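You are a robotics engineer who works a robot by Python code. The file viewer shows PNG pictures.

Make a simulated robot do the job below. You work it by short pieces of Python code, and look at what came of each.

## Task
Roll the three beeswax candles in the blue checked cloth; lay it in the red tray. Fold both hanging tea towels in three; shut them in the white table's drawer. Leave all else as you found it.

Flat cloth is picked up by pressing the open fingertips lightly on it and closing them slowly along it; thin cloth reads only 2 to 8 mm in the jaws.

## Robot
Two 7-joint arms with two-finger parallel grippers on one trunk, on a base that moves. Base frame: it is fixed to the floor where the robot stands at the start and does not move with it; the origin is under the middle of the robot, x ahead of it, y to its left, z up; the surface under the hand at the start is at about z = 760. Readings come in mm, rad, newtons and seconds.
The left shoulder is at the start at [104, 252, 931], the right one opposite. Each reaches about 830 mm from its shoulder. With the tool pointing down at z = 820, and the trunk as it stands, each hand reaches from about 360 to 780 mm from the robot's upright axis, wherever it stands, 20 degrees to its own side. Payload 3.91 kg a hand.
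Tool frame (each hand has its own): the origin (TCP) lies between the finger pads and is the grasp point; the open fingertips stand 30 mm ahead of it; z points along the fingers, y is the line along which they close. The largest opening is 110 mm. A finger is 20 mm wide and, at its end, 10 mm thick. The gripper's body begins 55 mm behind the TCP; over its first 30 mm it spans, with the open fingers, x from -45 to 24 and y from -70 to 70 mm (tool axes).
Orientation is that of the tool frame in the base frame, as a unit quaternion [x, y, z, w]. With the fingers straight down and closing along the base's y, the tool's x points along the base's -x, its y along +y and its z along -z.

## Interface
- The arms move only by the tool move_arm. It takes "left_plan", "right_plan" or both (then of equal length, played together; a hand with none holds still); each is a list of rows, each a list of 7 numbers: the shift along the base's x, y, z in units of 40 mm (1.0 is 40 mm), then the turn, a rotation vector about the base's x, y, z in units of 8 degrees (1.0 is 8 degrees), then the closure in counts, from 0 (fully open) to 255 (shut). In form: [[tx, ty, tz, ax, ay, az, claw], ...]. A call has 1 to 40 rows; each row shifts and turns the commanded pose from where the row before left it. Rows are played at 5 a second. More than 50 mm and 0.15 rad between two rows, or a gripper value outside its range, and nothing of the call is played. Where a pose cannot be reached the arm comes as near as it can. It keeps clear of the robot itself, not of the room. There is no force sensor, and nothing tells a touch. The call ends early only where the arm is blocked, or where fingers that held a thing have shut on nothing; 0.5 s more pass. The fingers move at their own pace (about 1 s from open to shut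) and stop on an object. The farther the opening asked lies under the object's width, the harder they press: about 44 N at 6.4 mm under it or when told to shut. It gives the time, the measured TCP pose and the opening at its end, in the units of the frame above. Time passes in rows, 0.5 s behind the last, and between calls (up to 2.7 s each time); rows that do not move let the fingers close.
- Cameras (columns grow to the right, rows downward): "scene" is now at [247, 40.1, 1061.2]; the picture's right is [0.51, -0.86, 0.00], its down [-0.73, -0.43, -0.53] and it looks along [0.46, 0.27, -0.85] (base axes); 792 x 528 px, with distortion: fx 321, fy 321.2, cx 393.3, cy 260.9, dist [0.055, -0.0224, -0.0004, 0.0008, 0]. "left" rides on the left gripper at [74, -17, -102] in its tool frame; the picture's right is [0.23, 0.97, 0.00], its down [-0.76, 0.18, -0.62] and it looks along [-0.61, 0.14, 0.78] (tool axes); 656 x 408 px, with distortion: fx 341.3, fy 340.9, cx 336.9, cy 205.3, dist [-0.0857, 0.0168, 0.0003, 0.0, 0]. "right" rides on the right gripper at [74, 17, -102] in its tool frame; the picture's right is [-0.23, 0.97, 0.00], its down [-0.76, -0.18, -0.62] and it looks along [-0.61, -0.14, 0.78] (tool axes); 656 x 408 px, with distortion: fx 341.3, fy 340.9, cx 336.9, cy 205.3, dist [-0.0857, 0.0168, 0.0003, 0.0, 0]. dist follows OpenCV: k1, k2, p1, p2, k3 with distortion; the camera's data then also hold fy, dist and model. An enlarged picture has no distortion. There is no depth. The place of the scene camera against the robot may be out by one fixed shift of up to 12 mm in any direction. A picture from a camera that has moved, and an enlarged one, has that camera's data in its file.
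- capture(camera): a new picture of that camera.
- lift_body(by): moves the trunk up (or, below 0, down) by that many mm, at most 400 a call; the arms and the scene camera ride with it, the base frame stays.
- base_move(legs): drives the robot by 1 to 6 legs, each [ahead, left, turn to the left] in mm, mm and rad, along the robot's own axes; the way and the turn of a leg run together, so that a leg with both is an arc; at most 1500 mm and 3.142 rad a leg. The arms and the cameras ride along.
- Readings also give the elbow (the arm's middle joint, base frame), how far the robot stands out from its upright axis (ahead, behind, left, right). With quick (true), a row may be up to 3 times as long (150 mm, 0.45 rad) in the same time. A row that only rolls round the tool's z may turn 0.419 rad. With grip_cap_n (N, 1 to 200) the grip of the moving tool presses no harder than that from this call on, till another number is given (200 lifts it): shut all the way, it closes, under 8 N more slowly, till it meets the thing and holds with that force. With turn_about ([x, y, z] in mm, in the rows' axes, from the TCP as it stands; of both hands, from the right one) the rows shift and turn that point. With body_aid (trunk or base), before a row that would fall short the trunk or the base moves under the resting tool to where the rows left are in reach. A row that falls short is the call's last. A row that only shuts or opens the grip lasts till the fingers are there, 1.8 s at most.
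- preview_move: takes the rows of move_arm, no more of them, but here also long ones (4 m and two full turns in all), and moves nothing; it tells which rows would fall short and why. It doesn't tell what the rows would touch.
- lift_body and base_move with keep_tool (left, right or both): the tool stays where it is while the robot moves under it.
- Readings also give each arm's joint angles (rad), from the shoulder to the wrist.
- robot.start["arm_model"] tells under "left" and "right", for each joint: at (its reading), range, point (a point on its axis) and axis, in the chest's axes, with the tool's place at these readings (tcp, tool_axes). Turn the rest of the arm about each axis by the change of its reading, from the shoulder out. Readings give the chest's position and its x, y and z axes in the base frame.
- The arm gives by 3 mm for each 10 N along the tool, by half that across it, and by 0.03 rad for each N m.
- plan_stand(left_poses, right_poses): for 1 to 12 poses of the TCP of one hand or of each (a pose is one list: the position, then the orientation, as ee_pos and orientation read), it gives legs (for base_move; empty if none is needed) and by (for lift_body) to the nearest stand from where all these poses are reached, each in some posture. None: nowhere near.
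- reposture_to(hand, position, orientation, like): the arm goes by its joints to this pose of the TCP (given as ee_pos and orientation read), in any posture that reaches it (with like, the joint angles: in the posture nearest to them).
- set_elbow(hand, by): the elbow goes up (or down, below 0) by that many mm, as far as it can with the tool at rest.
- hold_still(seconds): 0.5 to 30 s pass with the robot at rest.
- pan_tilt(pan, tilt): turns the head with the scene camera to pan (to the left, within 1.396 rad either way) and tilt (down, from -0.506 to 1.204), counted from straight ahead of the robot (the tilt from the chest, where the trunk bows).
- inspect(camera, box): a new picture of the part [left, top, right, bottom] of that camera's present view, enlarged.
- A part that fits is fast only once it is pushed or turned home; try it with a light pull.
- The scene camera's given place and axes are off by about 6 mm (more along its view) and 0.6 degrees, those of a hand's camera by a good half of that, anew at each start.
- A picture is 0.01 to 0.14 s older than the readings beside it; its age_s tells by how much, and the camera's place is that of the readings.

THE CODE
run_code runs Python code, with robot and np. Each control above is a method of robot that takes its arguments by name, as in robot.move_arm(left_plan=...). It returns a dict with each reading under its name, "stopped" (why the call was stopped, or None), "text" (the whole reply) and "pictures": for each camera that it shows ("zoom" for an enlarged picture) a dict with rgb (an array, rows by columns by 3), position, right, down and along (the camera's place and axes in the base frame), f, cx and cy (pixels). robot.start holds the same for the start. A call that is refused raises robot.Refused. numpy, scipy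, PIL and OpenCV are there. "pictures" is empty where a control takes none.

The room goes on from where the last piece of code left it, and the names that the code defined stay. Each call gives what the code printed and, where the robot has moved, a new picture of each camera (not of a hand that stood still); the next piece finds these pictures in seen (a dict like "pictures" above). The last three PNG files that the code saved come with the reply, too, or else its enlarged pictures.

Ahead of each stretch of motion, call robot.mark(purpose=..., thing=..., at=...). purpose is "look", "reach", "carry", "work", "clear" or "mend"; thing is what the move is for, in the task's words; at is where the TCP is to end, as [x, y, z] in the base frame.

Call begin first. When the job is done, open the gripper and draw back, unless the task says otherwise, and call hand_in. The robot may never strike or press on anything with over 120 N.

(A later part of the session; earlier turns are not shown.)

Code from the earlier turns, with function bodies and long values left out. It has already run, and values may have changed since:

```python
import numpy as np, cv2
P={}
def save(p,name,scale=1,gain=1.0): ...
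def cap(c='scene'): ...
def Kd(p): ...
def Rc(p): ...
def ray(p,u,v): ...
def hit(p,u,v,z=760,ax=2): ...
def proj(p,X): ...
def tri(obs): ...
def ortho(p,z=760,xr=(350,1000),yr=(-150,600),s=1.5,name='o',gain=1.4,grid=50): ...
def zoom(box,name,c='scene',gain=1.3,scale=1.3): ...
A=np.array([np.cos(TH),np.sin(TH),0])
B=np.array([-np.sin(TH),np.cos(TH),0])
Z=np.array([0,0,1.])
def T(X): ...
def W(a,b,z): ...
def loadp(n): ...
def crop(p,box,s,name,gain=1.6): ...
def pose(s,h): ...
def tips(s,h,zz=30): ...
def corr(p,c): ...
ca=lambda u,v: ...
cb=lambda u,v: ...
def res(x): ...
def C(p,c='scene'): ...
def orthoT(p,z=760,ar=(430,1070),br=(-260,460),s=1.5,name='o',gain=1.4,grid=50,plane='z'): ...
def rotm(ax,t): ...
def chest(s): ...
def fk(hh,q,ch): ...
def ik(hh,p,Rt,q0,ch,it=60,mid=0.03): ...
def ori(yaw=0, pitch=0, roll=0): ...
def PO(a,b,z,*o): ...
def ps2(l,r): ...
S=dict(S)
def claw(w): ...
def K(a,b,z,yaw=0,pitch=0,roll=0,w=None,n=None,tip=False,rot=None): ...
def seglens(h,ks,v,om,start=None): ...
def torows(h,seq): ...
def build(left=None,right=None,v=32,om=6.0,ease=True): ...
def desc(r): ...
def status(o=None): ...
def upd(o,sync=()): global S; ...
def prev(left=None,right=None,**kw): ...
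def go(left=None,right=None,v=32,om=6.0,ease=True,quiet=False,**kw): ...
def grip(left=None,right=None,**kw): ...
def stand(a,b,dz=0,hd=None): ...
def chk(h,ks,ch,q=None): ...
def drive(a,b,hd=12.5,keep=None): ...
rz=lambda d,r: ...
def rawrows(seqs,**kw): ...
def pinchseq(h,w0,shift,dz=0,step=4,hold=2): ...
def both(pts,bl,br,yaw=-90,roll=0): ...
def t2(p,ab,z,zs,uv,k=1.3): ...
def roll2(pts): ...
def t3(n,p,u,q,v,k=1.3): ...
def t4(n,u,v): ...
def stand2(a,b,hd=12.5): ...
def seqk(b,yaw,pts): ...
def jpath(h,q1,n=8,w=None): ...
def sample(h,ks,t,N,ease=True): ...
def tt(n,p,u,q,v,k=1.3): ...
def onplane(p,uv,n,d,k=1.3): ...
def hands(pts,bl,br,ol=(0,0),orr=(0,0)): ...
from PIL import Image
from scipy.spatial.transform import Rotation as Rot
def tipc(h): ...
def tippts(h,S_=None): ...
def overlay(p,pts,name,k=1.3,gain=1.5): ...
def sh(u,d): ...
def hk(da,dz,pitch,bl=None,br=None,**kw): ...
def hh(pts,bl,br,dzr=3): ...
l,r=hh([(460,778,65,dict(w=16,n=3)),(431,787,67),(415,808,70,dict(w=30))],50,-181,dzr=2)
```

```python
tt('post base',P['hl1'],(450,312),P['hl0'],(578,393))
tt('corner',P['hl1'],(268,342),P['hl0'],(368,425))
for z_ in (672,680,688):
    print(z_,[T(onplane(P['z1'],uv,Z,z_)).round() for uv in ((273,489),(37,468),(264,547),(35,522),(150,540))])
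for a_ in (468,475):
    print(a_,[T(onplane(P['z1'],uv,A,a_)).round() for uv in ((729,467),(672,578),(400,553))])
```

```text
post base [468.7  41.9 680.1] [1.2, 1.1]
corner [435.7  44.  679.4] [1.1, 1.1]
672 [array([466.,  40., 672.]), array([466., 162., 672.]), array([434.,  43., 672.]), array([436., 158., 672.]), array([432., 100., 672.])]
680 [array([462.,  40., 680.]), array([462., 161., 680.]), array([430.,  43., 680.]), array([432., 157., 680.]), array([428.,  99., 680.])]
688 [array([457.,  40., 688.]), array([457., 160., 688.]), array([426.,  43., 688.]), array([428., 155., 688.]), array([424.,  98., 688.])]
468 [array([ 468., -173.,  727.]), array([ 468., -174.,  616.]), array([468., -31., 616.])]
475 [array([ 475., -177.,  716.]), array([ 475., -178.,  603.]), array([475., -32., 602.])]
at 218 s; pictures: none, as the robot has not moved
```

```python
def barK(a,pitch,dep=20,w=None,n=None,b=100,z=679):
    s,c=np.sin(np.radians(pitch)),np.cos(np.radians(pitch))
    return K(a+dep*s,b,z-dep*c,-90,pitch,tip=True,w=w,n=n)
for ba in (-230,):
    ch=stand2(ba,100); print('base',ba)
    chk('left',[barK(380,68),barK(435,68),barK(300,68),barK(200,64),barK(125,60)],ch)
    l,r=hh([(462,757,65),(470,900,55)],365,138); chk('left',l,ch); chk('right',r,ch)
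    l,r=hh([(462,757,65),(470,900,55)],52,-181); chk('left',l,ch); chk('right',r,ch)
    l,r=hh([(430,800,25),(280,650,15)],215,-15); chk('left',l,ch); chk('right',r,ch)
am=robot.start['arm_model']['left']
print({k:(v if k!='joints' else [j['range'] for j in v]) for k,v in am.items()} if isinstance(am,dict) else am)
```

```text
base -230
left [370.7 100.  682.7] e 0.0 0.00 [ 1.36  0.06 -1.79  1.1  -0.34 -1.13  0.38] elb [ 91.  343.2 913.3]
left [425.7 100.  682.7] e 0.0 0.00 [ 1.38 -0.04 -1.74  0.81 -0.34 -0.93  0.39] elb [ 93.7 307.7 920.8]
left [290.7 100.  682.7] e 0.0 0.00 [ 1.26  0.16 -1.78  1.39 -0.44 -1.35  0.33] elb [ 67.8 373.3 889.6]
left [191.  100.  683.4] e 0.0 0.00 [ 1.14  0.21 -1.8   1.65 -0.49 -1.56  0.26] elb [ 34.8 392.5 864. ]
left [116.3 100.  684. ] e 0.0 0.00 [ 1.02  0.23 -1.81  1.79 -0.55 -1.69  0.21] elb [ -0.  398.3 842.2]
left [434.8 365.  769.7] e 0.0 0.00 [ 1.59  0.73 -1.76  1.5  -0.21 -0.79  0.29] elb [  73.3  551.9 1006.5]
left [445.4 365.  917.2] e 0.0 0.00 [ 1.99  0.83 -1.8   1.71  0.5  -0.87 -0.18] elb [  81.2  577.4 1107.9]
right [435.8 138.  772.7] e 0.2 0.00 [ 1.57 -0.03 -1.74  1.03 -0.04 -1.07  0.19] elb [ 128.  -112.9  971.6]
right [446.4 138.  920.2] e 0.0 0.00 [ 1.81  0.05 -1.54  1.28  0.39 -1.26 -0.16] elb [ 161.3 -141.3 1052.1]
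left [434.8  52.  769.7] e 0.1 0.00 [ 1.52 -0.05 -1.68  1.   -0.09 -1.06  0.15] elb [121.1 302.8 961.2]
left [445.4  52.  917.2] e 0.0 0.00 [ 1.76  0.03 -1.48  1.26  0.34 -1.28 -0.2 ] elb [ 157.1  330.4 1037.6]
right [ 435.8 -181.   772.7] e 0.0 0.00 [ 1.66  0.75 -1.86  1.5  -0.21 -0.77  0.36] elb [  76.6 -359.1 1022.1]
right [ 446.4 -181.   920.2] e 0.0 0.00 [ 2.08  0.84 -1.92  1.71  0.52 -0.81 -0.13] elb [  79.  -383.1 1127. ]
left [417.3 215.  827.2] e 0.0 0.00 [ 1.75  0.39 -1.5   1.36  0.93 -1.24 -0.51] elb [ 141.9  451.  1038.3]
left [272.2 215.  679. ] e 0.0 0.00 [ 1.48  0.48 -1.63  1.6   0.78 -1.21 -0.28] elb [ 96.6 478.1 962.9]
right [418.3 -15.  830.2] e 0.0 0.00 [ 1.91  0.38 -1.75  1.36  1.08 -1.11 -0.43] elb [ 152.7 -249.2 1080.2]
right [273.2 -15.  682. ] e 0.0 0.00 [ 1.66  0.45 -1.86  1.6   0.88 -1.09 -0.15] elb [ 121.7 -271.9 1002.6]
{'at': [2.39756, 1.32017, -1.52751, 2.09003, 1.69611, -1.71199, 0.78138], 'range': [[-1.15192, 2.96706], [-0.40143, 2.56563], [-2.56563, 2.56563], [0.03491, 2.51327], [-2.86234, 2.86234], [-2.00713, 2.00713], [-3.00197, 3.00197]], 'point': [[20.0, 182.0, 0.0], [20.0, 252.0, 0.0], [36.8, 348.7, 18.2], [94.6, 567.0, 83.0], [153.3, 520.1, 153.1], [249.0, 374.8, 268.7], [283.6, 374.7, 225.9]], 'axis': [[0.0, -1.0, 0.0], [-0.7357, 0.0, 0.6773], [-0.168, -0.9687, -0.1825], [0.7634, -0.0107, -0.6458], [-0.4581, 0.6958, -0.5531], [-0.5472, -0.7112, -0.4414], [-0.629, 0.0016, 0.7774]], 'slides': [False, False, False, False, False, False, False], 'tcp': [368.5, 374.5, 121.0], 'tool_axes': [[-0.7774, -0.0016, -0.629], [-0.0003, 1.0, -0.0022], [0.629, -0.0016, -0.7774]], 'ax': array([[ 0.   , -1.   ,  0.   ],
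       [-0.736,  0.   ,  0.677],
       [-0.168, -0.969, -0.183],
       [ 0.763, -0.011, -0.646],
       [-0.458,  0.696, -0.553],
       [-0.547, -0.711, -0.441],
       [-0.629,  0.002,  0.777]]), 'pt': array([[ 20. , 182. ,   0. ],
       [ 20. , 252. ,   0. ],
       [ 36.8, 348.7,  18.2],
       [ 94.6, 567. ,  83. ],
       [153.3, 520.1, 153.1],
       [249. , 374.8, 268.7],
       [283.6, 374.7, 225.9]]), 'R0': array([[-0.777, -0.   ,  0.629],
       [-0.002,  1.   , -0.002],
       [-0.629, -0.002, -0.777]]), 'rg': array([[-1.152,  2.967],
       [-0.401,  2.566],
       [-2.566,  2.566],
       [ 0.035,  2.513],
       [-2.862,  2.862],
       [-2.007,  2.007],
       [-3.002,  3.002]])}
at 218 s; pictures: none, as the robot has not moved
```

```python
robot.mark(purpose='reach',thing="white table's drawer",at=list(W(426,100,683)))
o=drive(-230,100)
l=[K(345,104,730,-90,70,tip=True,w=36),barK(400,70,w=36)]
print(prev(l,None))
go(l,None,v=30)
P['hl2']=zoom([200,0,480,175],'z1',c='left',gain=2.2)
P['hs2']=zoom([330,230,530,363],'z2',gain=1.6)
```

```text
left T [263.3 108.  818.2] err [-123.5   58.    -0.1] ang 0.2 w 30.2 q [1.477, 0.262, -1.792, 1.873, -0.276, -1.663, 0.195] elb [108.2 409.2 947. ]
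right T [ 263.2 -123.9  820.4] err [-124.6   57.1    0.1] ang 0.2 w 29.9 q [1.585, 0.904, -1.937, 2.175, -0.405, -1.353, 0.339] elb [  34.  -396.6 1019. ]
t 219.2 stopped None base [-230.    97.5] 12.5 chest [-183.4   99.1 1139.9] out [530.0, 290.0, 370.0, 570.0]
6 rows: every row is in reach
None
7 rows
left T [390.3 100.2 682.6] err [-0.3  0.2  0.2] ang 0.2 w 36.0 q [1.375, 0.019, -1.81, 0.981, -0.367, -1.066, 0.433] elb [ 90.  328.3 917. ]
right T [ 263.1 -123.8  820.3] err [-0.1  0.1 -0.1] ang 0.0 w 29.9 q [1.587, 0.906, -1.937, 2.176, -0.403, -1.353, 0.337] elb [  34.  -396.6 1019. ]
t 221.1 stopped None base [-230.4   97.7] 12.5 chest [-183.3   99.2 1139.4] out [660.0, 290.0, 310.0, 570.0]
at 221 s; pictures: scene, right, left, z1.png, z2.png
```

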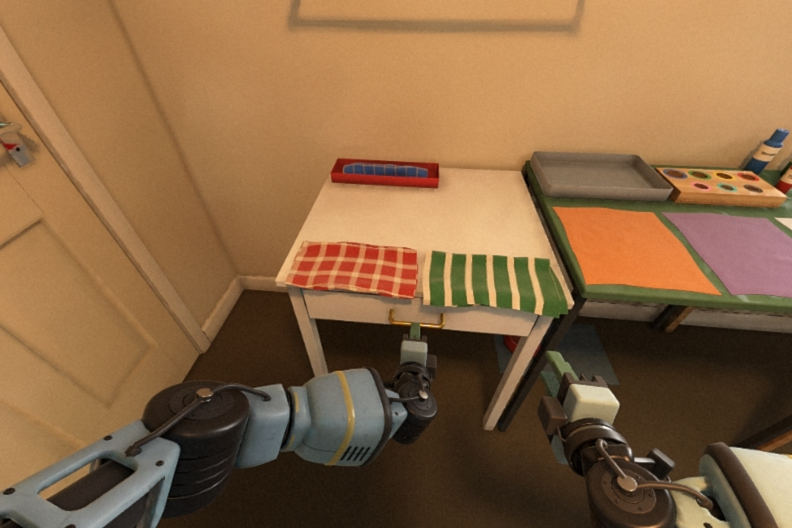

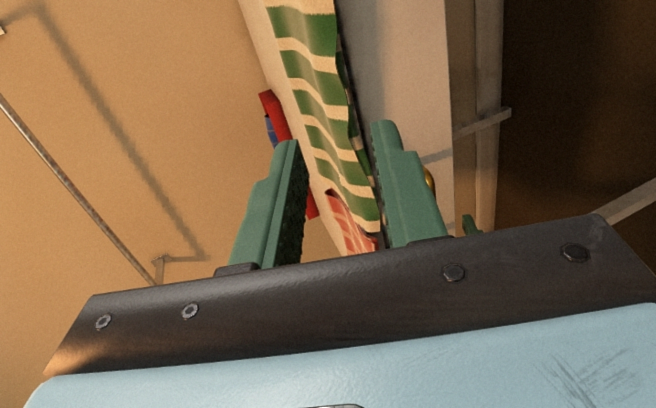

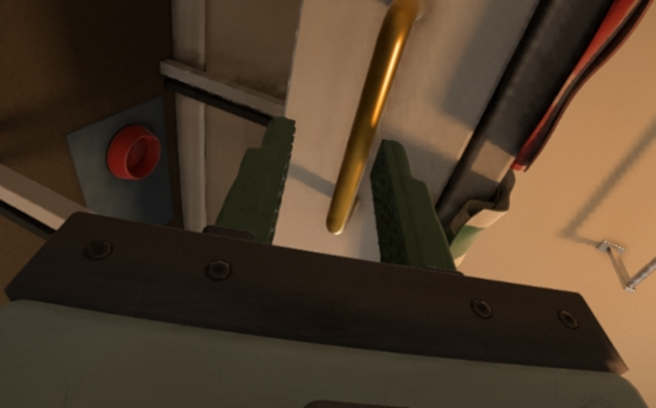

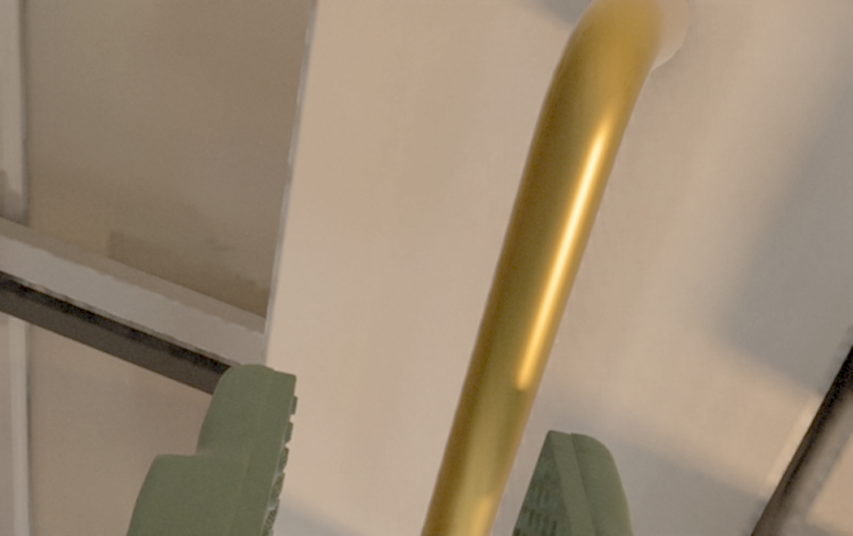

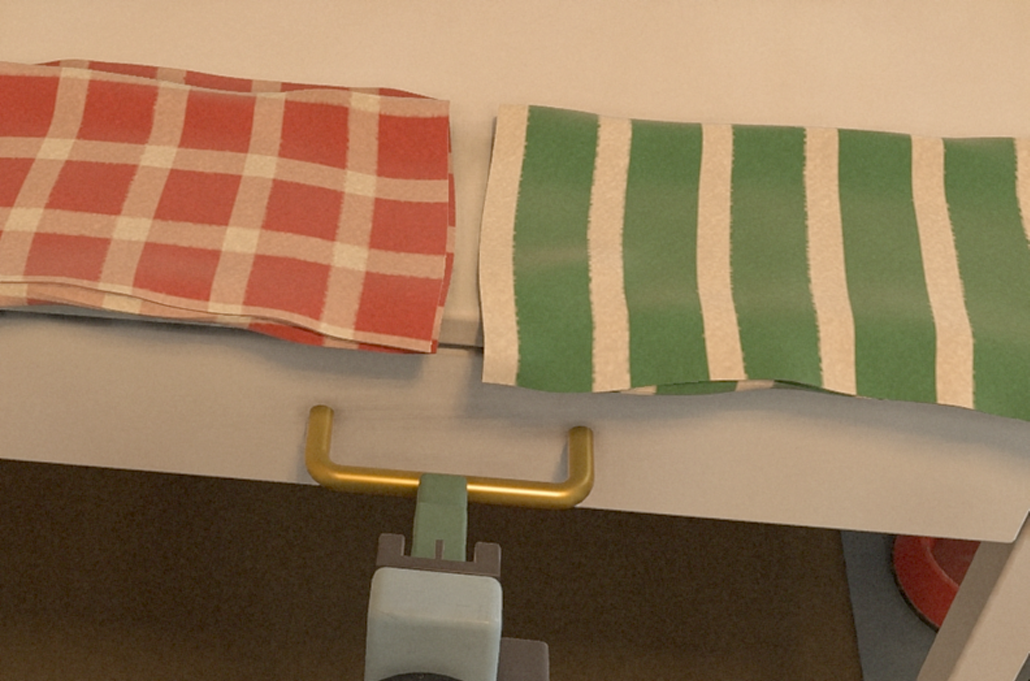

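```python
for uv in ((590,80),(530,280),(462,520)):
    print([T(onplane(P['hl2'],uv,A,a_)).round(1) for a_ in (431,435,439)])
P['hl3']=zoom([420,120,580,280],'z1',c='left',gain=2.6)
```

```text
[array([431. , 154.8, 677.4]), array([435. , 154.2, 676.7]), array([439. , 153.7, 676.1])]
[array([431. , 128.5, 677.5]), array([435. , 127.2, 676.8]), array([439. , 125.9, 676.2])]
[array([431. ,  86.9, 678.3]), array([435. ,  84.5, 677.6]), array([439.,  82., 677.])]
at 221 s; pictures: z1.png
```

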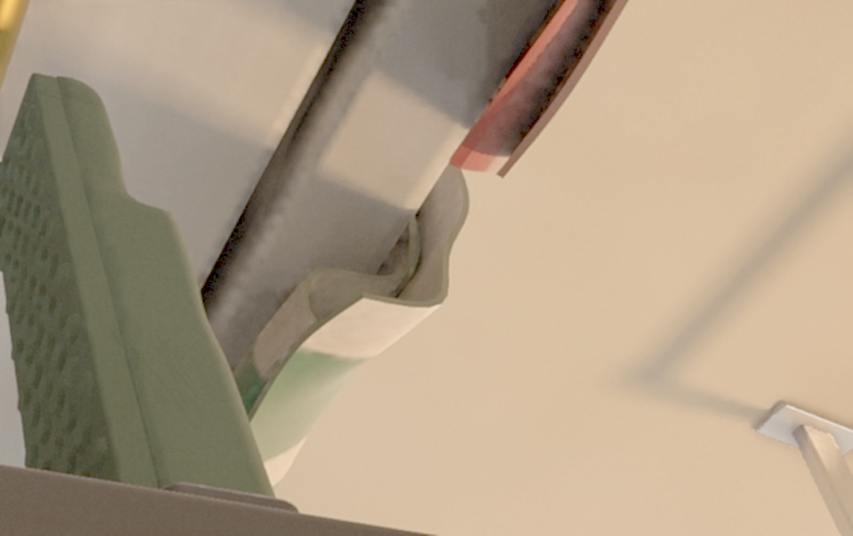

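```python
go([barK(435,70,z=677,n=3)],None)
grip(left=0,grip_cap_n=30)
robot.mark(purpose='work',thing="white table's drawer",at=list(W(386,100,680)))
go([barK(395,69,z=677,n=5)],None)
```

```text
3 rows
left T [425.1 100.4 681.1] err [-0.5  0.4  0.7] ang 0.2 w 36.0 q [1.384, -0.063, -1.789, 0.763, -0.374, -0.923, 0.459] elb [ 90.3 301.6 921.2]
right T [ 263.1 -123.8  820.2] err [-0.1  0.1 -0.2] ang 0.0 w 29.9 q [1.587, 0.906, -1.937, 2.176, -0.405, -1.353, 0.337] elb [  34.  -396.6 1019. ]
t 222.2 stopped None base [-230.4   97.7] 12.5 chest [-183.2   99.2 1139.4] out [700.0, 290.0, 310.0, 570.0]
grip 11.9 29.9 None
5 rows
left T [388.1 100.1 683.7] err [2.4 0.1 3.1] ang 0.7 w 11.9 q [1.379, 0.023, -1.819, 0.993, -0.354, -1.075, 0.436] elb [ 91.5 329.9 918.1]
right T [ 262.8 -123.8  820.4] err [-0.4  0.1  0. ] ang 0.0 w 29.9 q [1.585, 0.904, -1.937, 2.175, -0.405, -1.351, 0.339] elb [  34.  -396.6 1019. ]
t 224.9 stopped None base [-230.4   97.7] 12.5 chest [-183.8   99.2 1140. ] out [650.0, 290.0, 310.0, 570.0]
at 225 s; pictures: scene, left
```

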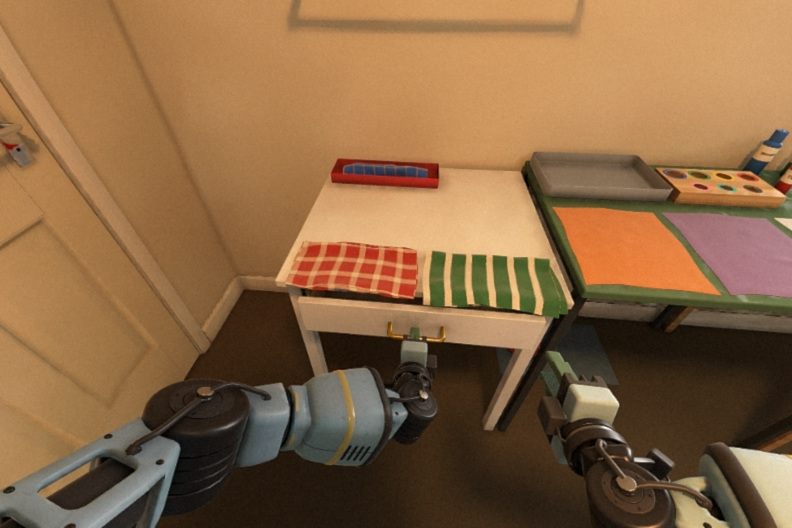

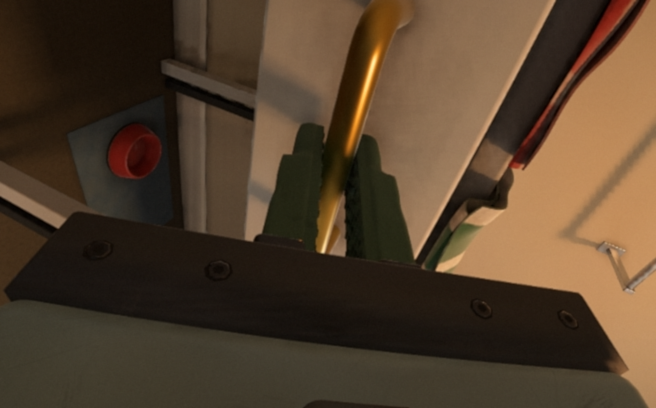

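```python
robot.mark(purpose='work',thing="white table's drawer",at=list(W(186,100,685)))
l=[barK(370,68,z=680),barK(290,63,z=680),barK(195,56,z=680)]
print(prev(l,None))
go(l,None,v=22)
P['d1']=zoom([270,240,600,460],'z1',gain=1.8)
```

```text
7 rows: every row is in reach
None
10 rows
left T [187.4  98.7 686.8] err [ 0.7 -1.3  1.2] ang 0.4 w 11.9 q [1.257, 0.206, -1.869, 1.716, -0.257, -1.573, 0.302] elb [ 61.1 391.  888.1]
right T [ 263.2 -124.2  820.1] err [-0.1 -0.3 -0.3] ang 0.0 w 29.9 q [1.585, 0.906, -1.937, 2.175, -0.405, -1.353, 0.339] elb [  34.  -396.6 1019. ]
t 227.4 stopped None base [-230.4   97.7] 12.5 chest [-183.3   98.7 1139.8] out [530.0, 290.0, 350.0, 570.0]
at 227 s; pictures: scene, left, z1.png
```

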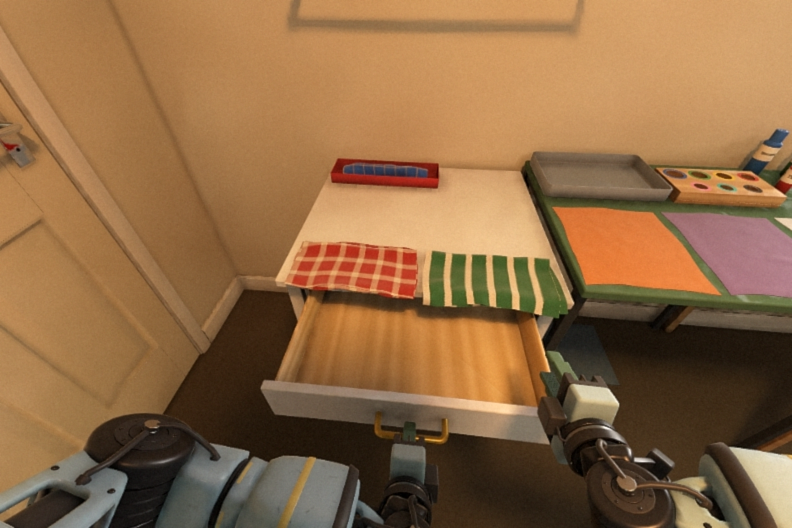

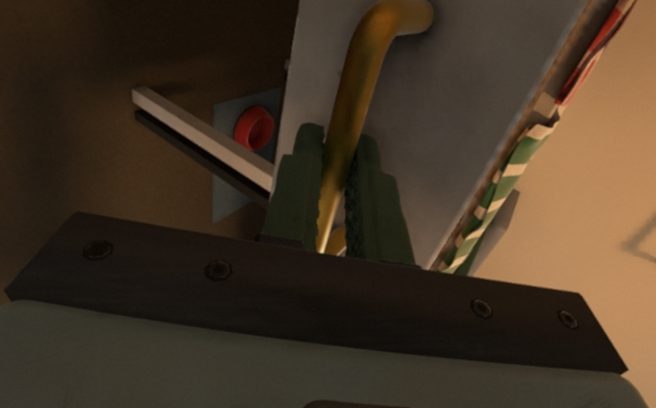

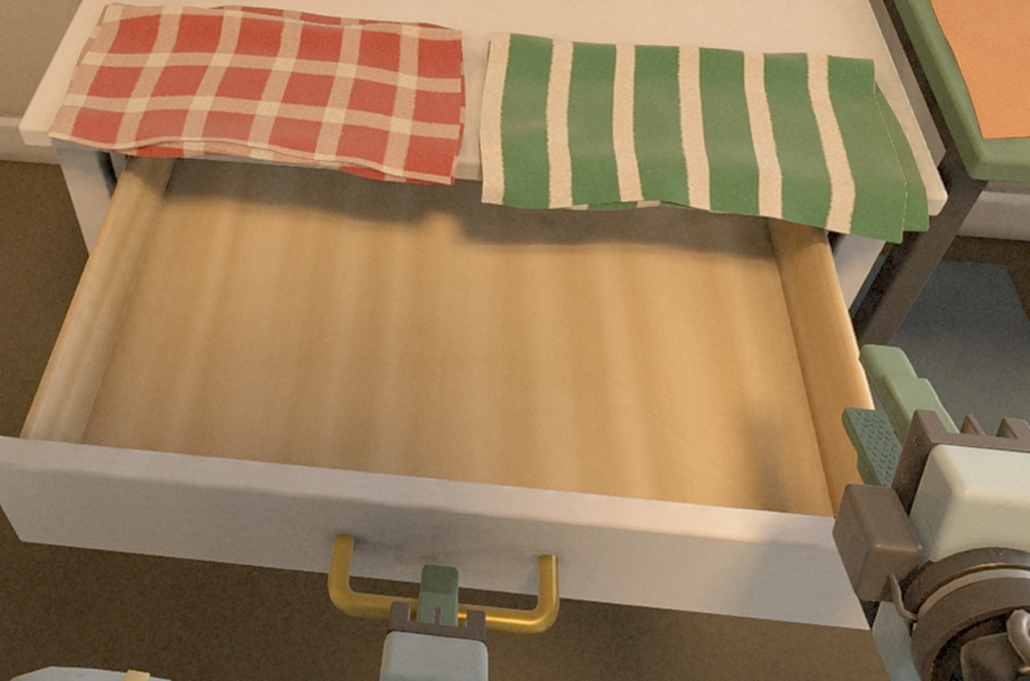

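```python
robot.mark(purpose='work',thing="white table's drawer",at=list(W(66,99,688)))
l=[barK(160,54,z=681,b=99),barK(135,52,z=681,b=99)]
print(prev(l+[barK(100,50,z=681),barK(65,46,z=681),barK(45,44,z=681)],None))
go(l,None,v=11)
P['d2']=zoom([250,250,610,490],'z1',gain=1.8)
```

```text
6 rows: every row is in reach
None
6 rows
left T [127.4  98.3 688. ] err [ 0.3 -0.7  0.8] ang 0.4 w 11.9 q [1.194, 0.209, -1.895, 1.841, -0.253, -1.693, 0.297] elb [ 45.  392.5 874. ]
right T [ 263.3 -124.1  820.1] err [ 0.1 -0.2 -0.3] ang 0.0 w 29.9 q [1.585, 0.906, -1.937, 2.176, -0.405, -1.353, 0.337] elb [  34.  -396.6 1019. ]
t 229.0 stopped None base [-230.4   97.7] 12.5 chest [-183.2   98.8 1139.6] out [530.0, 290.0, 350.0, 570.0]
at 229 s; pictures: scene, left, z1.png
```

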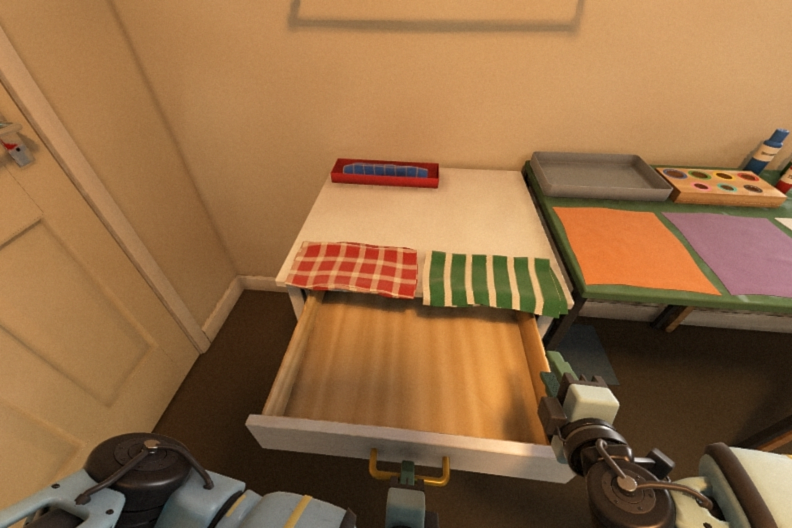

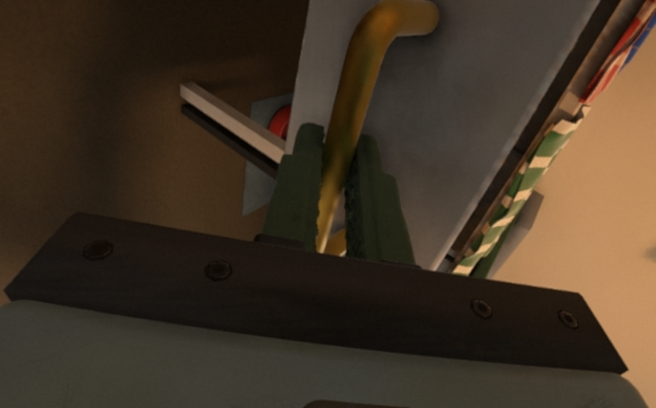

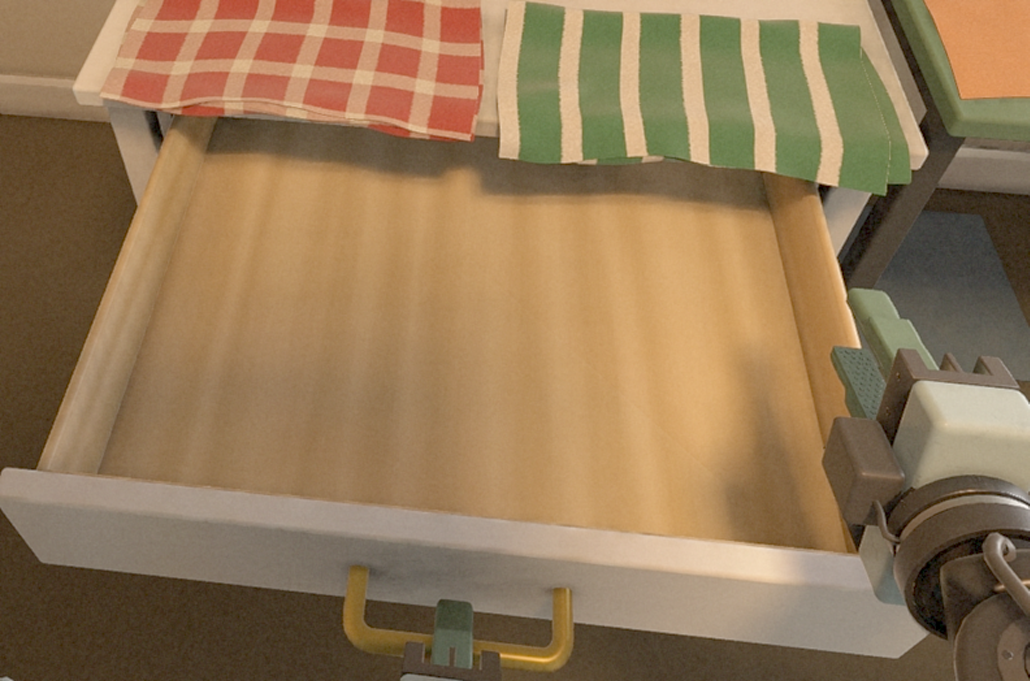

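```python
for a_,pt in ((112,50),(89,48),(66,46)):
    k=barK(a_,pt,z=681.3,b=98.5,n=3)
    go([k],None,quiet=True)
    e=T(np.array(S['left_ee_pos']))-T(k['p'])
    print(a_,e.round(1),S['left_grip_width'])
    if e[0]>4: break
status()
P['d3']=zoom([220,250,640,528],'z1',gain=1.8)
```

```text
112 [ 0.3 -0.5  0.8] 11.9
89 [ 0.8 -0.7  1.2] 11.9
66 [ 0.4 -0.8  1.5] 11.9
left T [ 59.2  97.7 689.7] err [ 0.4 -0.8  1.5] ang 0.7 w 11.9 q [1.108, 0.197, -1.923, 1.951, -0.246, -1.813, 0.295] elb [ 21.7 388.4 857.1]
right T [ 263.2 -124.1  820.1] err [-0.  -0.2 -0.3] ang 0.0 w 29.9 q [1.585, 0.906, -1.937, 2.175, -0.405, -1.353, 0.339] elb [  34.  -396.6 1019. ]
t 231.9 stopped None base [-230.4   97.7] 12.5 chest [-183.4   98.8 1139.7] out [530.0, 290.0, 360.0, 570.0]
at 232 s; pictures: scene, left, z1.png
```

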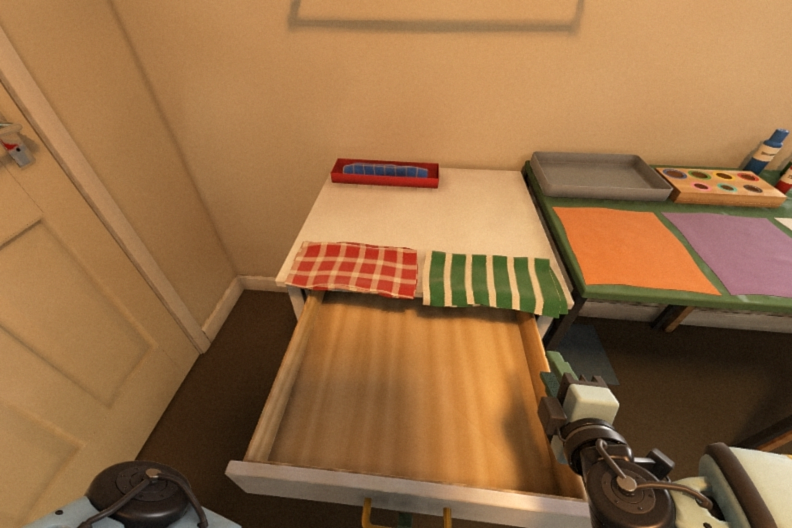

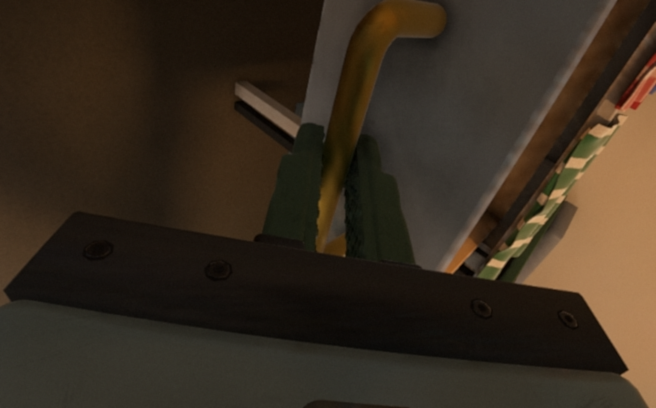

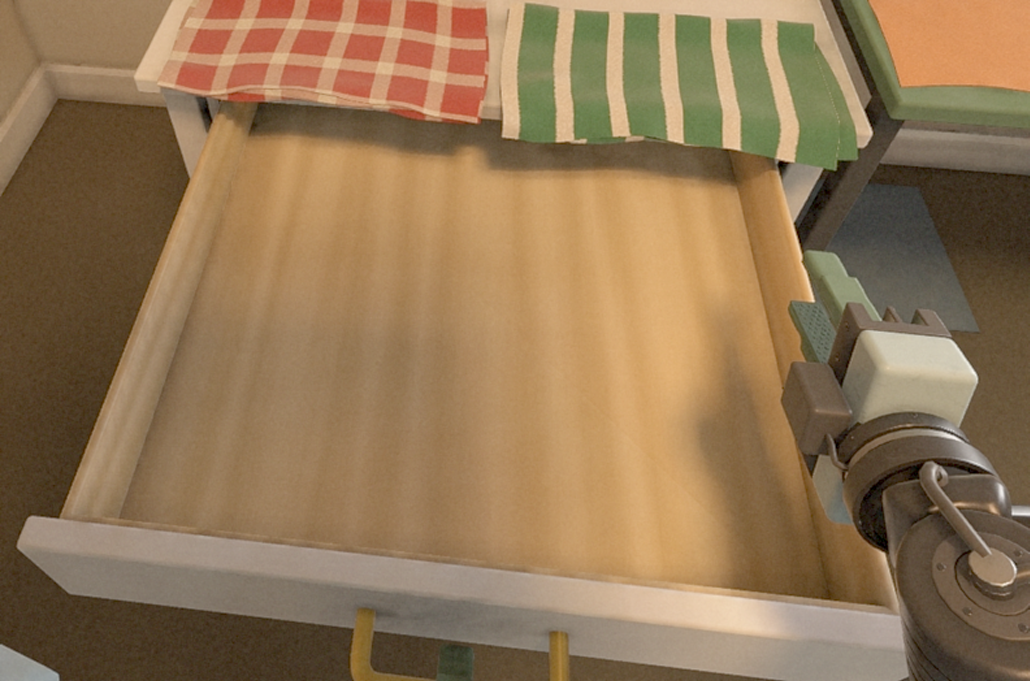

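```python
d=P['d3']
print('cam',T(d['position']).round())
print('panel top',[[T(onplane(d,uv,Z,z_)).round() for uv in ((30,516),(18,545),(450,565),(450,600))] for z_ in (735,)])
print('panel bottom',[T(onplane(d,(70,594),A,a_)).round() for a_ in (95,100)])
for z_ in (715,722,728):
    print('wall top',z_,[T(onplane(d,uv,Z,z_)).round() for uv in ((222,103),(60,518),(70,518),(778,162),(893,603),(450,562))])
for z_ in (625,635,645):
    print('floor',z_,[T(onplane(d,uv,Z,z_)).round() for uv in ((250,135),(120,520),(735,175),(830,598))])
P['d4']=zoom([220,400,340,500],'z1',gain=2.0)
P['d5']=zoom([400,60,656,300],'z2',c='left',gain=2.6)
P['d6']=cap('right'); Image.fromarray(P['d6']['rgb']).save('z3.png')
```

```text
cam [ -19.  108. 1297.]
panel top [[array([114., 370., 735.]), array([ 98., 370., 735.]), array([114., 108., 735.]), array([ 96., 107., 735.])]]
panel bottom [array([ 95., 369., 630.]), array([100., 381., 600.])]
wall top 715 [array([476., 358., 715.]), array([119., 360., 715.]), array([120., 353., 715.]), array([ 456., -161.,  715.]), array([ 125., -158.,  715.]), array([120., 108., 715.])]
wall top 722 [array([470., 355., 722.]), array([117., 357., 722.]), array([118., 350., 722.]), array([ 451., -158.,  722.]), array([ 123., -155.,  722.]), array([118., 108., 722.])]
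wall top 728 [array([465., 352., 728.]), array([116., 354., 728.]), array([117., 348., 728.]), array([ 446., -155.,  728.]), array([ 122., -152.,  728.]), array([117., 108., 728.])]
floor 625 [array([511., 353., 625.]), array([144., 354., 625.]), array([ 509., -155.,  625.]), array([ 146., -156.,  625.])]
floor 635 [array([503., 350., 635.]), array([141., 350., 635.]), array([ 501., -151.,  635.]), array([ 144., -152.,  635.])]
floor 645 [array([495., 346., 645.]), array([139., 346., 645.]), array([ 493., -147.,  645.]), array([ 141., -149.,  645.])]
at 232 s; pictures: z1.png, z2.png, z3.png
```

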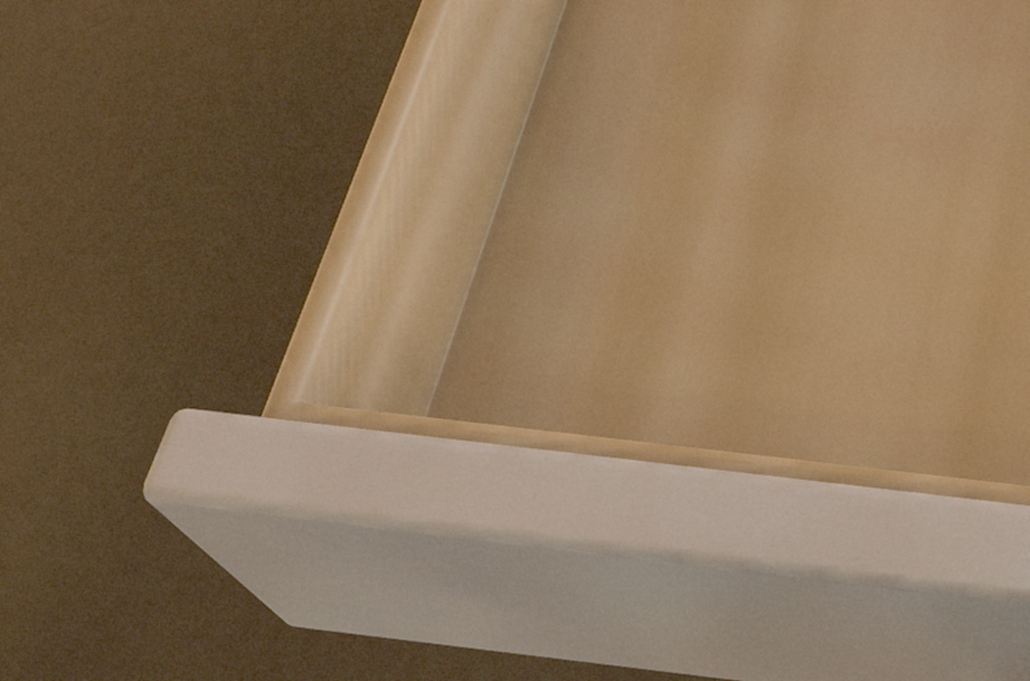

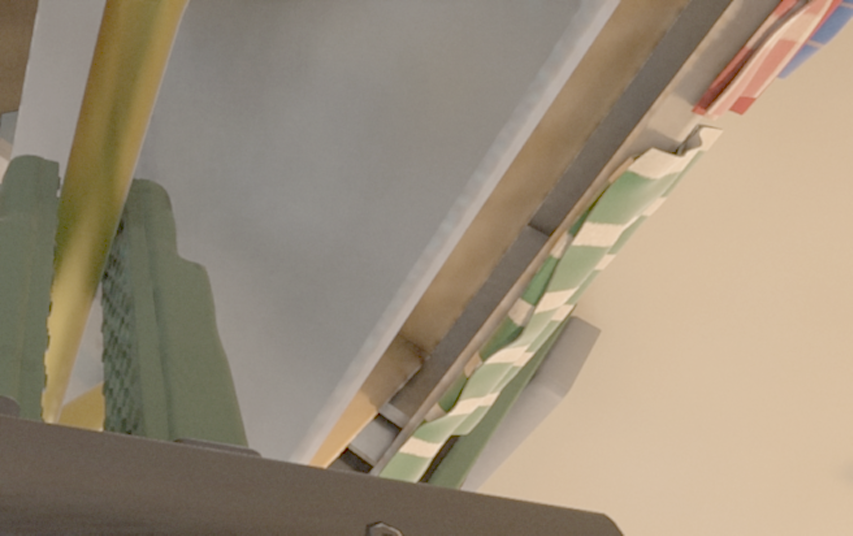

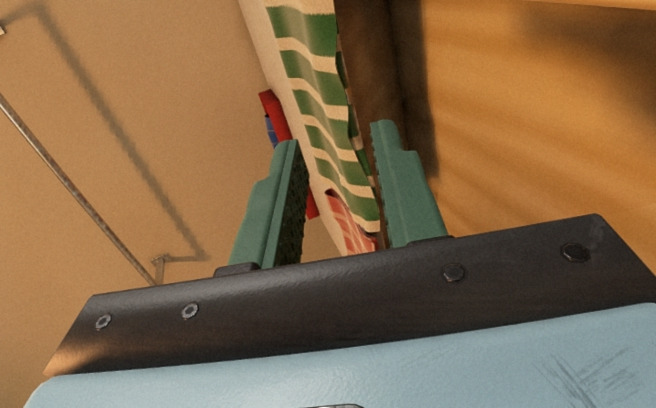

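```python
l=[barK(66,46,z=682.5,b=98,w=30,n=2),barK(66,42,dep=-14,z=682.5,b=98),K(62,96,765,-90,32,tip=True),K(150,85,810,-90,42,tip=True,w=50),K(330,65,790,-90,58,tip=True),K(415,60,764,-90,62,tip=True)]
ch=chest(S); chk('left',l,ch)
print(prev(l,None))
```

```text
left [ 58.8  98.  689.4] e 0.0 0.00 [ 1.07  0.21 -1.88  1.95 -0.27 -1.81  0.25] elb [ 12.3 391.8 850.8]
left [ 36.6  98.  715.2] e 0.0 0.00 [ 1.03  0.21 -1.82  2.06 -0.24 -1.89  0.18] elb [  0.7 392.6 843.9]
left [ 46.1  96.  790.4] e 0.0 0.00 [ 0.63  0.11 -1.28  2.25 -0.39 -1.99 -0.48] elb [-107.4  360.7  801.7]
left [129.9  85.  832.3] e 0.0 0.00 [ 0.76  0.05 -1.17  2.17 -0.41 -1.91 -0.58] elb [-60.  341.6 813.8]
left [304.6  65.  805.9] e 0.0 0.00 [ 0.98  0.03 -1.06  1.66 -0.44 -1.38 -0.48] elb [  6.4 334.6 844.7]
left [388.5  60.  778.1] e 0.0 0.00 [ 1.1  -0.04 -1.04  1.27 -0.46 -1.11 -0.36] elb [ 40.5 310.6 870.9]
17 rows: every row is in reach
None
at 232 s; pictures: scene
```

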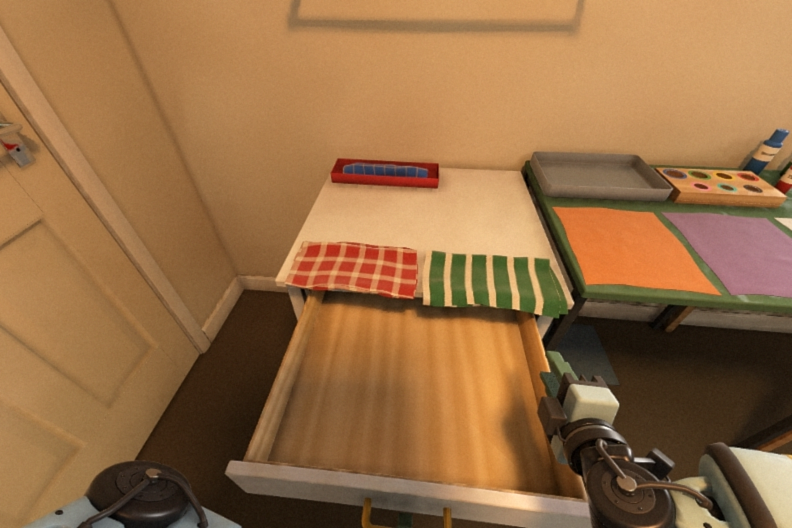

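```python
robot.mark(purpose='clear',thing="white table's drawer",at=list(W(130,85,832)))
go(l[:4],None,v=28,om=7)
robot.mark(purpose='reach',thing='green tea towel',at=list(W(388,-60,778)))
L=l[4:]; R=[K(350,-160,795,90,64,tip=True,w=50),K(416,-182,767,90,62,tip=True)]
print(prev(L,R))
go(L,R,v=34)
P['pl']=zoom([200,0,460,162],'z1',c='left',gain=2.3)
P['pr']=zoom([220,0,480,162],'z2',c='right',gain=2.0)
P['ps']=zoom([400,230,590,356],'z3',gain=1.6)
```

```text
10 rows
left T [130.1  85.1 832.4] err [0.2 0.1 0.1] ang 0.1 w 49.7 q [1.553, 0.14, -1.766, 2.171, 0.335, -1.948, 0.33] elb [124.6 368.7 967.1]
right T [ 263.2 -123.9  820.2] err [ 0.   0.  -0.2] ang 0.0 w 29.9 q [1.585, 0.906, -1.937, 2.175, -0.405, -1.353, 0.339] elb [  34.  -396.6 1019. ]
t 235.2 stopped None base [-230.4   97.7] 12.5 chest [-183.3   99.2 1139.8] out [530.0, 290.0, 340.0, 570.0]
Traceback (most recent call last):
  File "code126", line 5, in <module>
    print(prev(L,R))
          ~~~~^^^^^
  File "code13", line 55, in prev
    seq,rows=build(left,right,**kw); N=len(next(iter(rows.values())))
             ~~~~~^^^^^^^^^^^^^^^^^
  File "code13", line 39, in build
    seq={h:sample(h,ks[h],ts[h],N,ease) for h in ks}; rows={h:torows(h,seq[h]) for h in ks}
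           ~~~~~~^^^^^^^^^^^^^^^^^^^^^^
  File "code66", line 26, in sample
    return [(yy[:3],R.from_quat(yy[3:]),int(round(gg))) for yy,gg in zip(y,np.interp(tt,t,G))]
                    ^^^^^^^^^^^
AttributeError: 'list' object has no attribute 'from_quat'
at 235 s; pictures: scene, left
```

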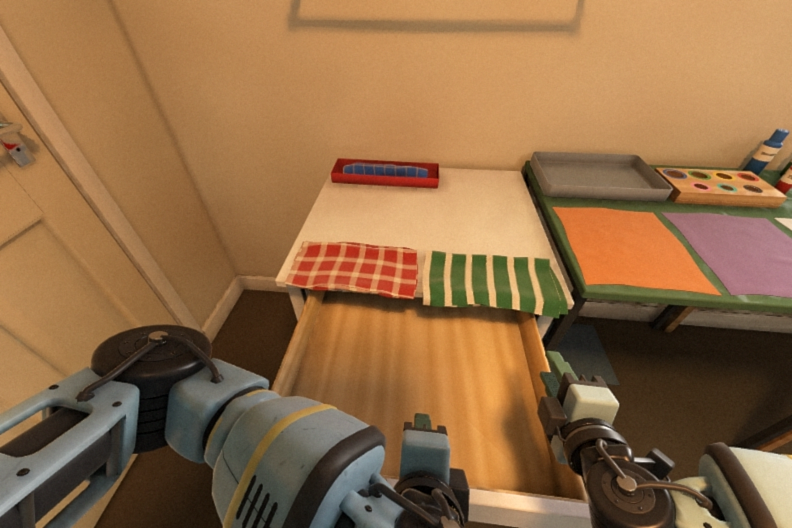

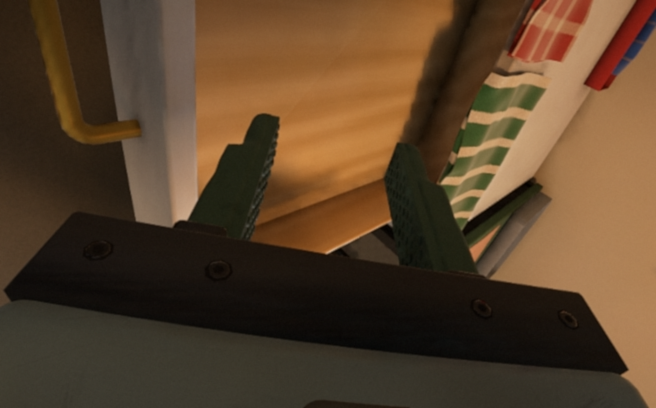

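```python
R=Rot
import types
used=set()
for n_,f_ in list(globals().items()):
    if isinstance(f_,types.FunctionType):
        import dis
        def gl(co):
            s={i.argval for i in dis.get_instructions(co) if i.opname=='LOAD_GLOBAL'}
            for c_ in co.co_consts:
                if isinstance(c_,types.CodeType): s|=gl(c_)
            return s
        g_=gl(f_.__code__)&{'l','r','p','k','ks','ch','d','e','pts','L','am','nm','uv','f','pl','ps','pr','dl','dr','sh','hk','hh','o','plc','X','h'}
        if g_: print(n_,g_)
pl_=C(cap('left'),'left')
for b_ in (-146,-150,-154):
    print('floor line',b_,[T(onplane(pl_,uv,B,b_,1)).round() for uv in ((262,224),(330,200),(383,180))],'top',[T(onplane(pl_,uv,B,b_,1)).round() for uv in ((330,251),(388,222))])
for z_ in (722,735):
    print('panel',z_,[T(onplane(pl_,uv,Z,z_,1)).round() for uv in ((195,20),(195,170),(135,20),(150,170))])
Image.fromarray(np.clip(255*(pl_['rgb']/255.)**(1/2.0),0,255).astype(np.uint8)).resize((1312,816)).save('z1.png')
```

```text
floor line -146 [array([ 246., -146.,  638.]), array([ 362., -146.,  640.]), array([ 485., -146.,  639.])] top [array([ 294., -146.,  718.]), array([ 408., -146.,  718.])]
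floor line -150 [array([ 248., -150.,  634.]), array([ 366., -150.,  636.]), array([ 491., -150.,  636.])] top [array([ 297., -150.,  716.]), array([ 413., -150.,  715.])]
floor line -154 [array([ 251., -154.,  631.]), array([ 370., -154.,  633.]), array([ 496., -154.,  632.])] top [array([ 300., -154.,  713.]), array([ 418., -154.,  713.])]
panel 722 [array([126., 113., 722.]), array([125.,  24., 722.]), array([ 98., 112., 722.]), array([ 98.,  31., 722.])]
panel 735 [array([120., 116., 735.]), array([119.,  34., 735.]), array([ 95., 115., 735.]), array([ 94.,  41., 735.])]
at 235 s; pictures: z1.png
```

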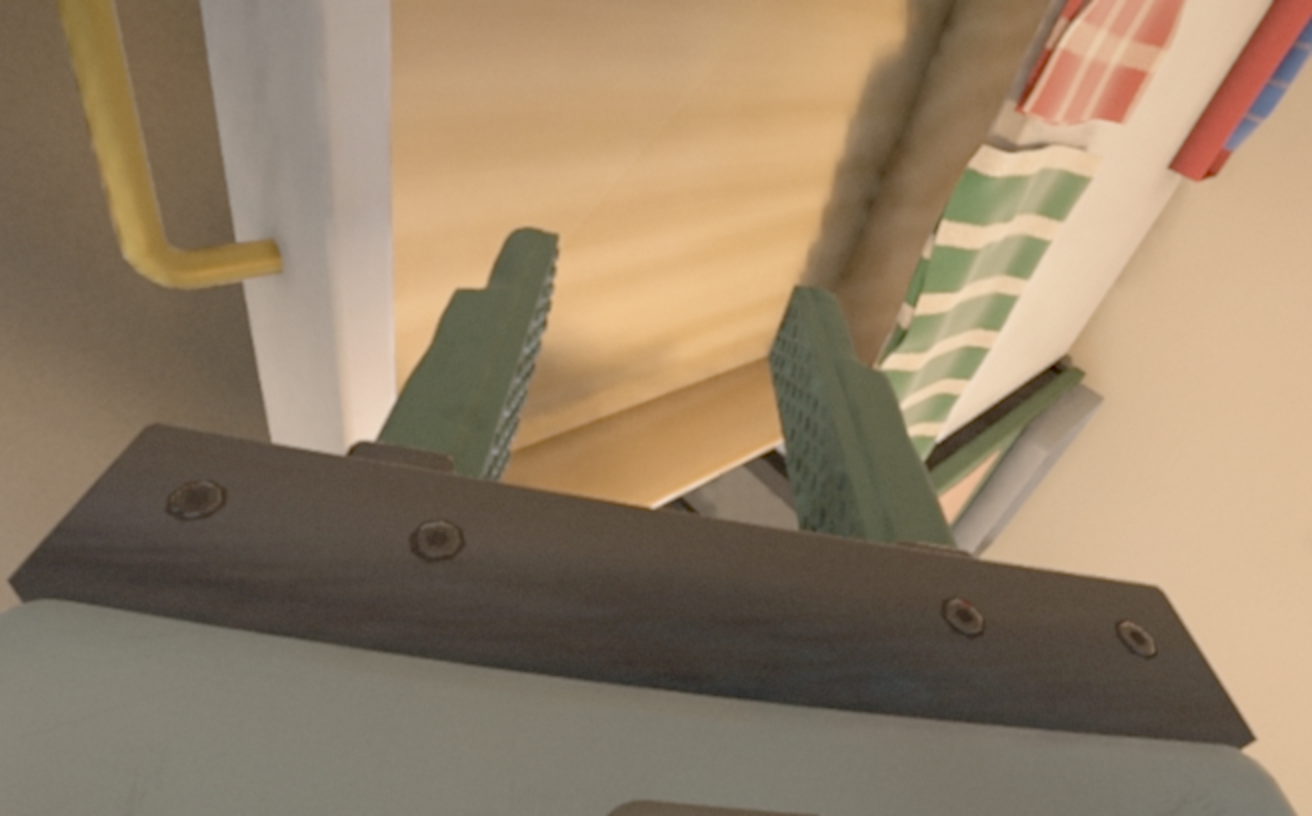

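```python
robot.mark(purpose='reach',thing='green tea towel',at=list(W(388,-60,778)))
kl=[K(330,65,790,-90,58,tip=True),K(415,60,764,-90,62,tip=True)]
kr=[K(350,-160,795,90,64,tip=True,w=50),K(416,-182,767,90,62,tip=True)]
print(prev(kl,kr))
go(kl,kr,v=34)
P['pl']=zoom([200,0,460,162],'z1',c='left',gain=2.3)
P['pr']=zoom([220,0,480,162],'z2',c='right',gain=2.0)
P['ps']=zoom([400,230,590,356],'z3',gain=1.6)
```

```text
9 rows: every row is in reach
None
8 rows
left T [387.9  60.4 778.2] err [-0.6  0.4  0.1] ang 0.2 w 49.7 q [1.637, 0.026, -1.85, 1.276, 0.077, -1.227, 0.251] elb [136.9 331.2 990. ]
right T [ 389.5 -181.5  781.4] err [0.  0.5 0.3] ang 0.2 w 49.0 q [1.681, 0.848, -1.881, 1.703, -0.148, -0.864, 0.305] elb [  57.2 -383.6 1035.2]
t 237.3 stopped None base [-230.4   97.7] 12.5 chest [-183.3   99.3 1139.6] out [660.0, 290.0, 310.0, 560.0]
at 237 s; pictures: scene, right, left, z1.png, z2.png, z3.png
```

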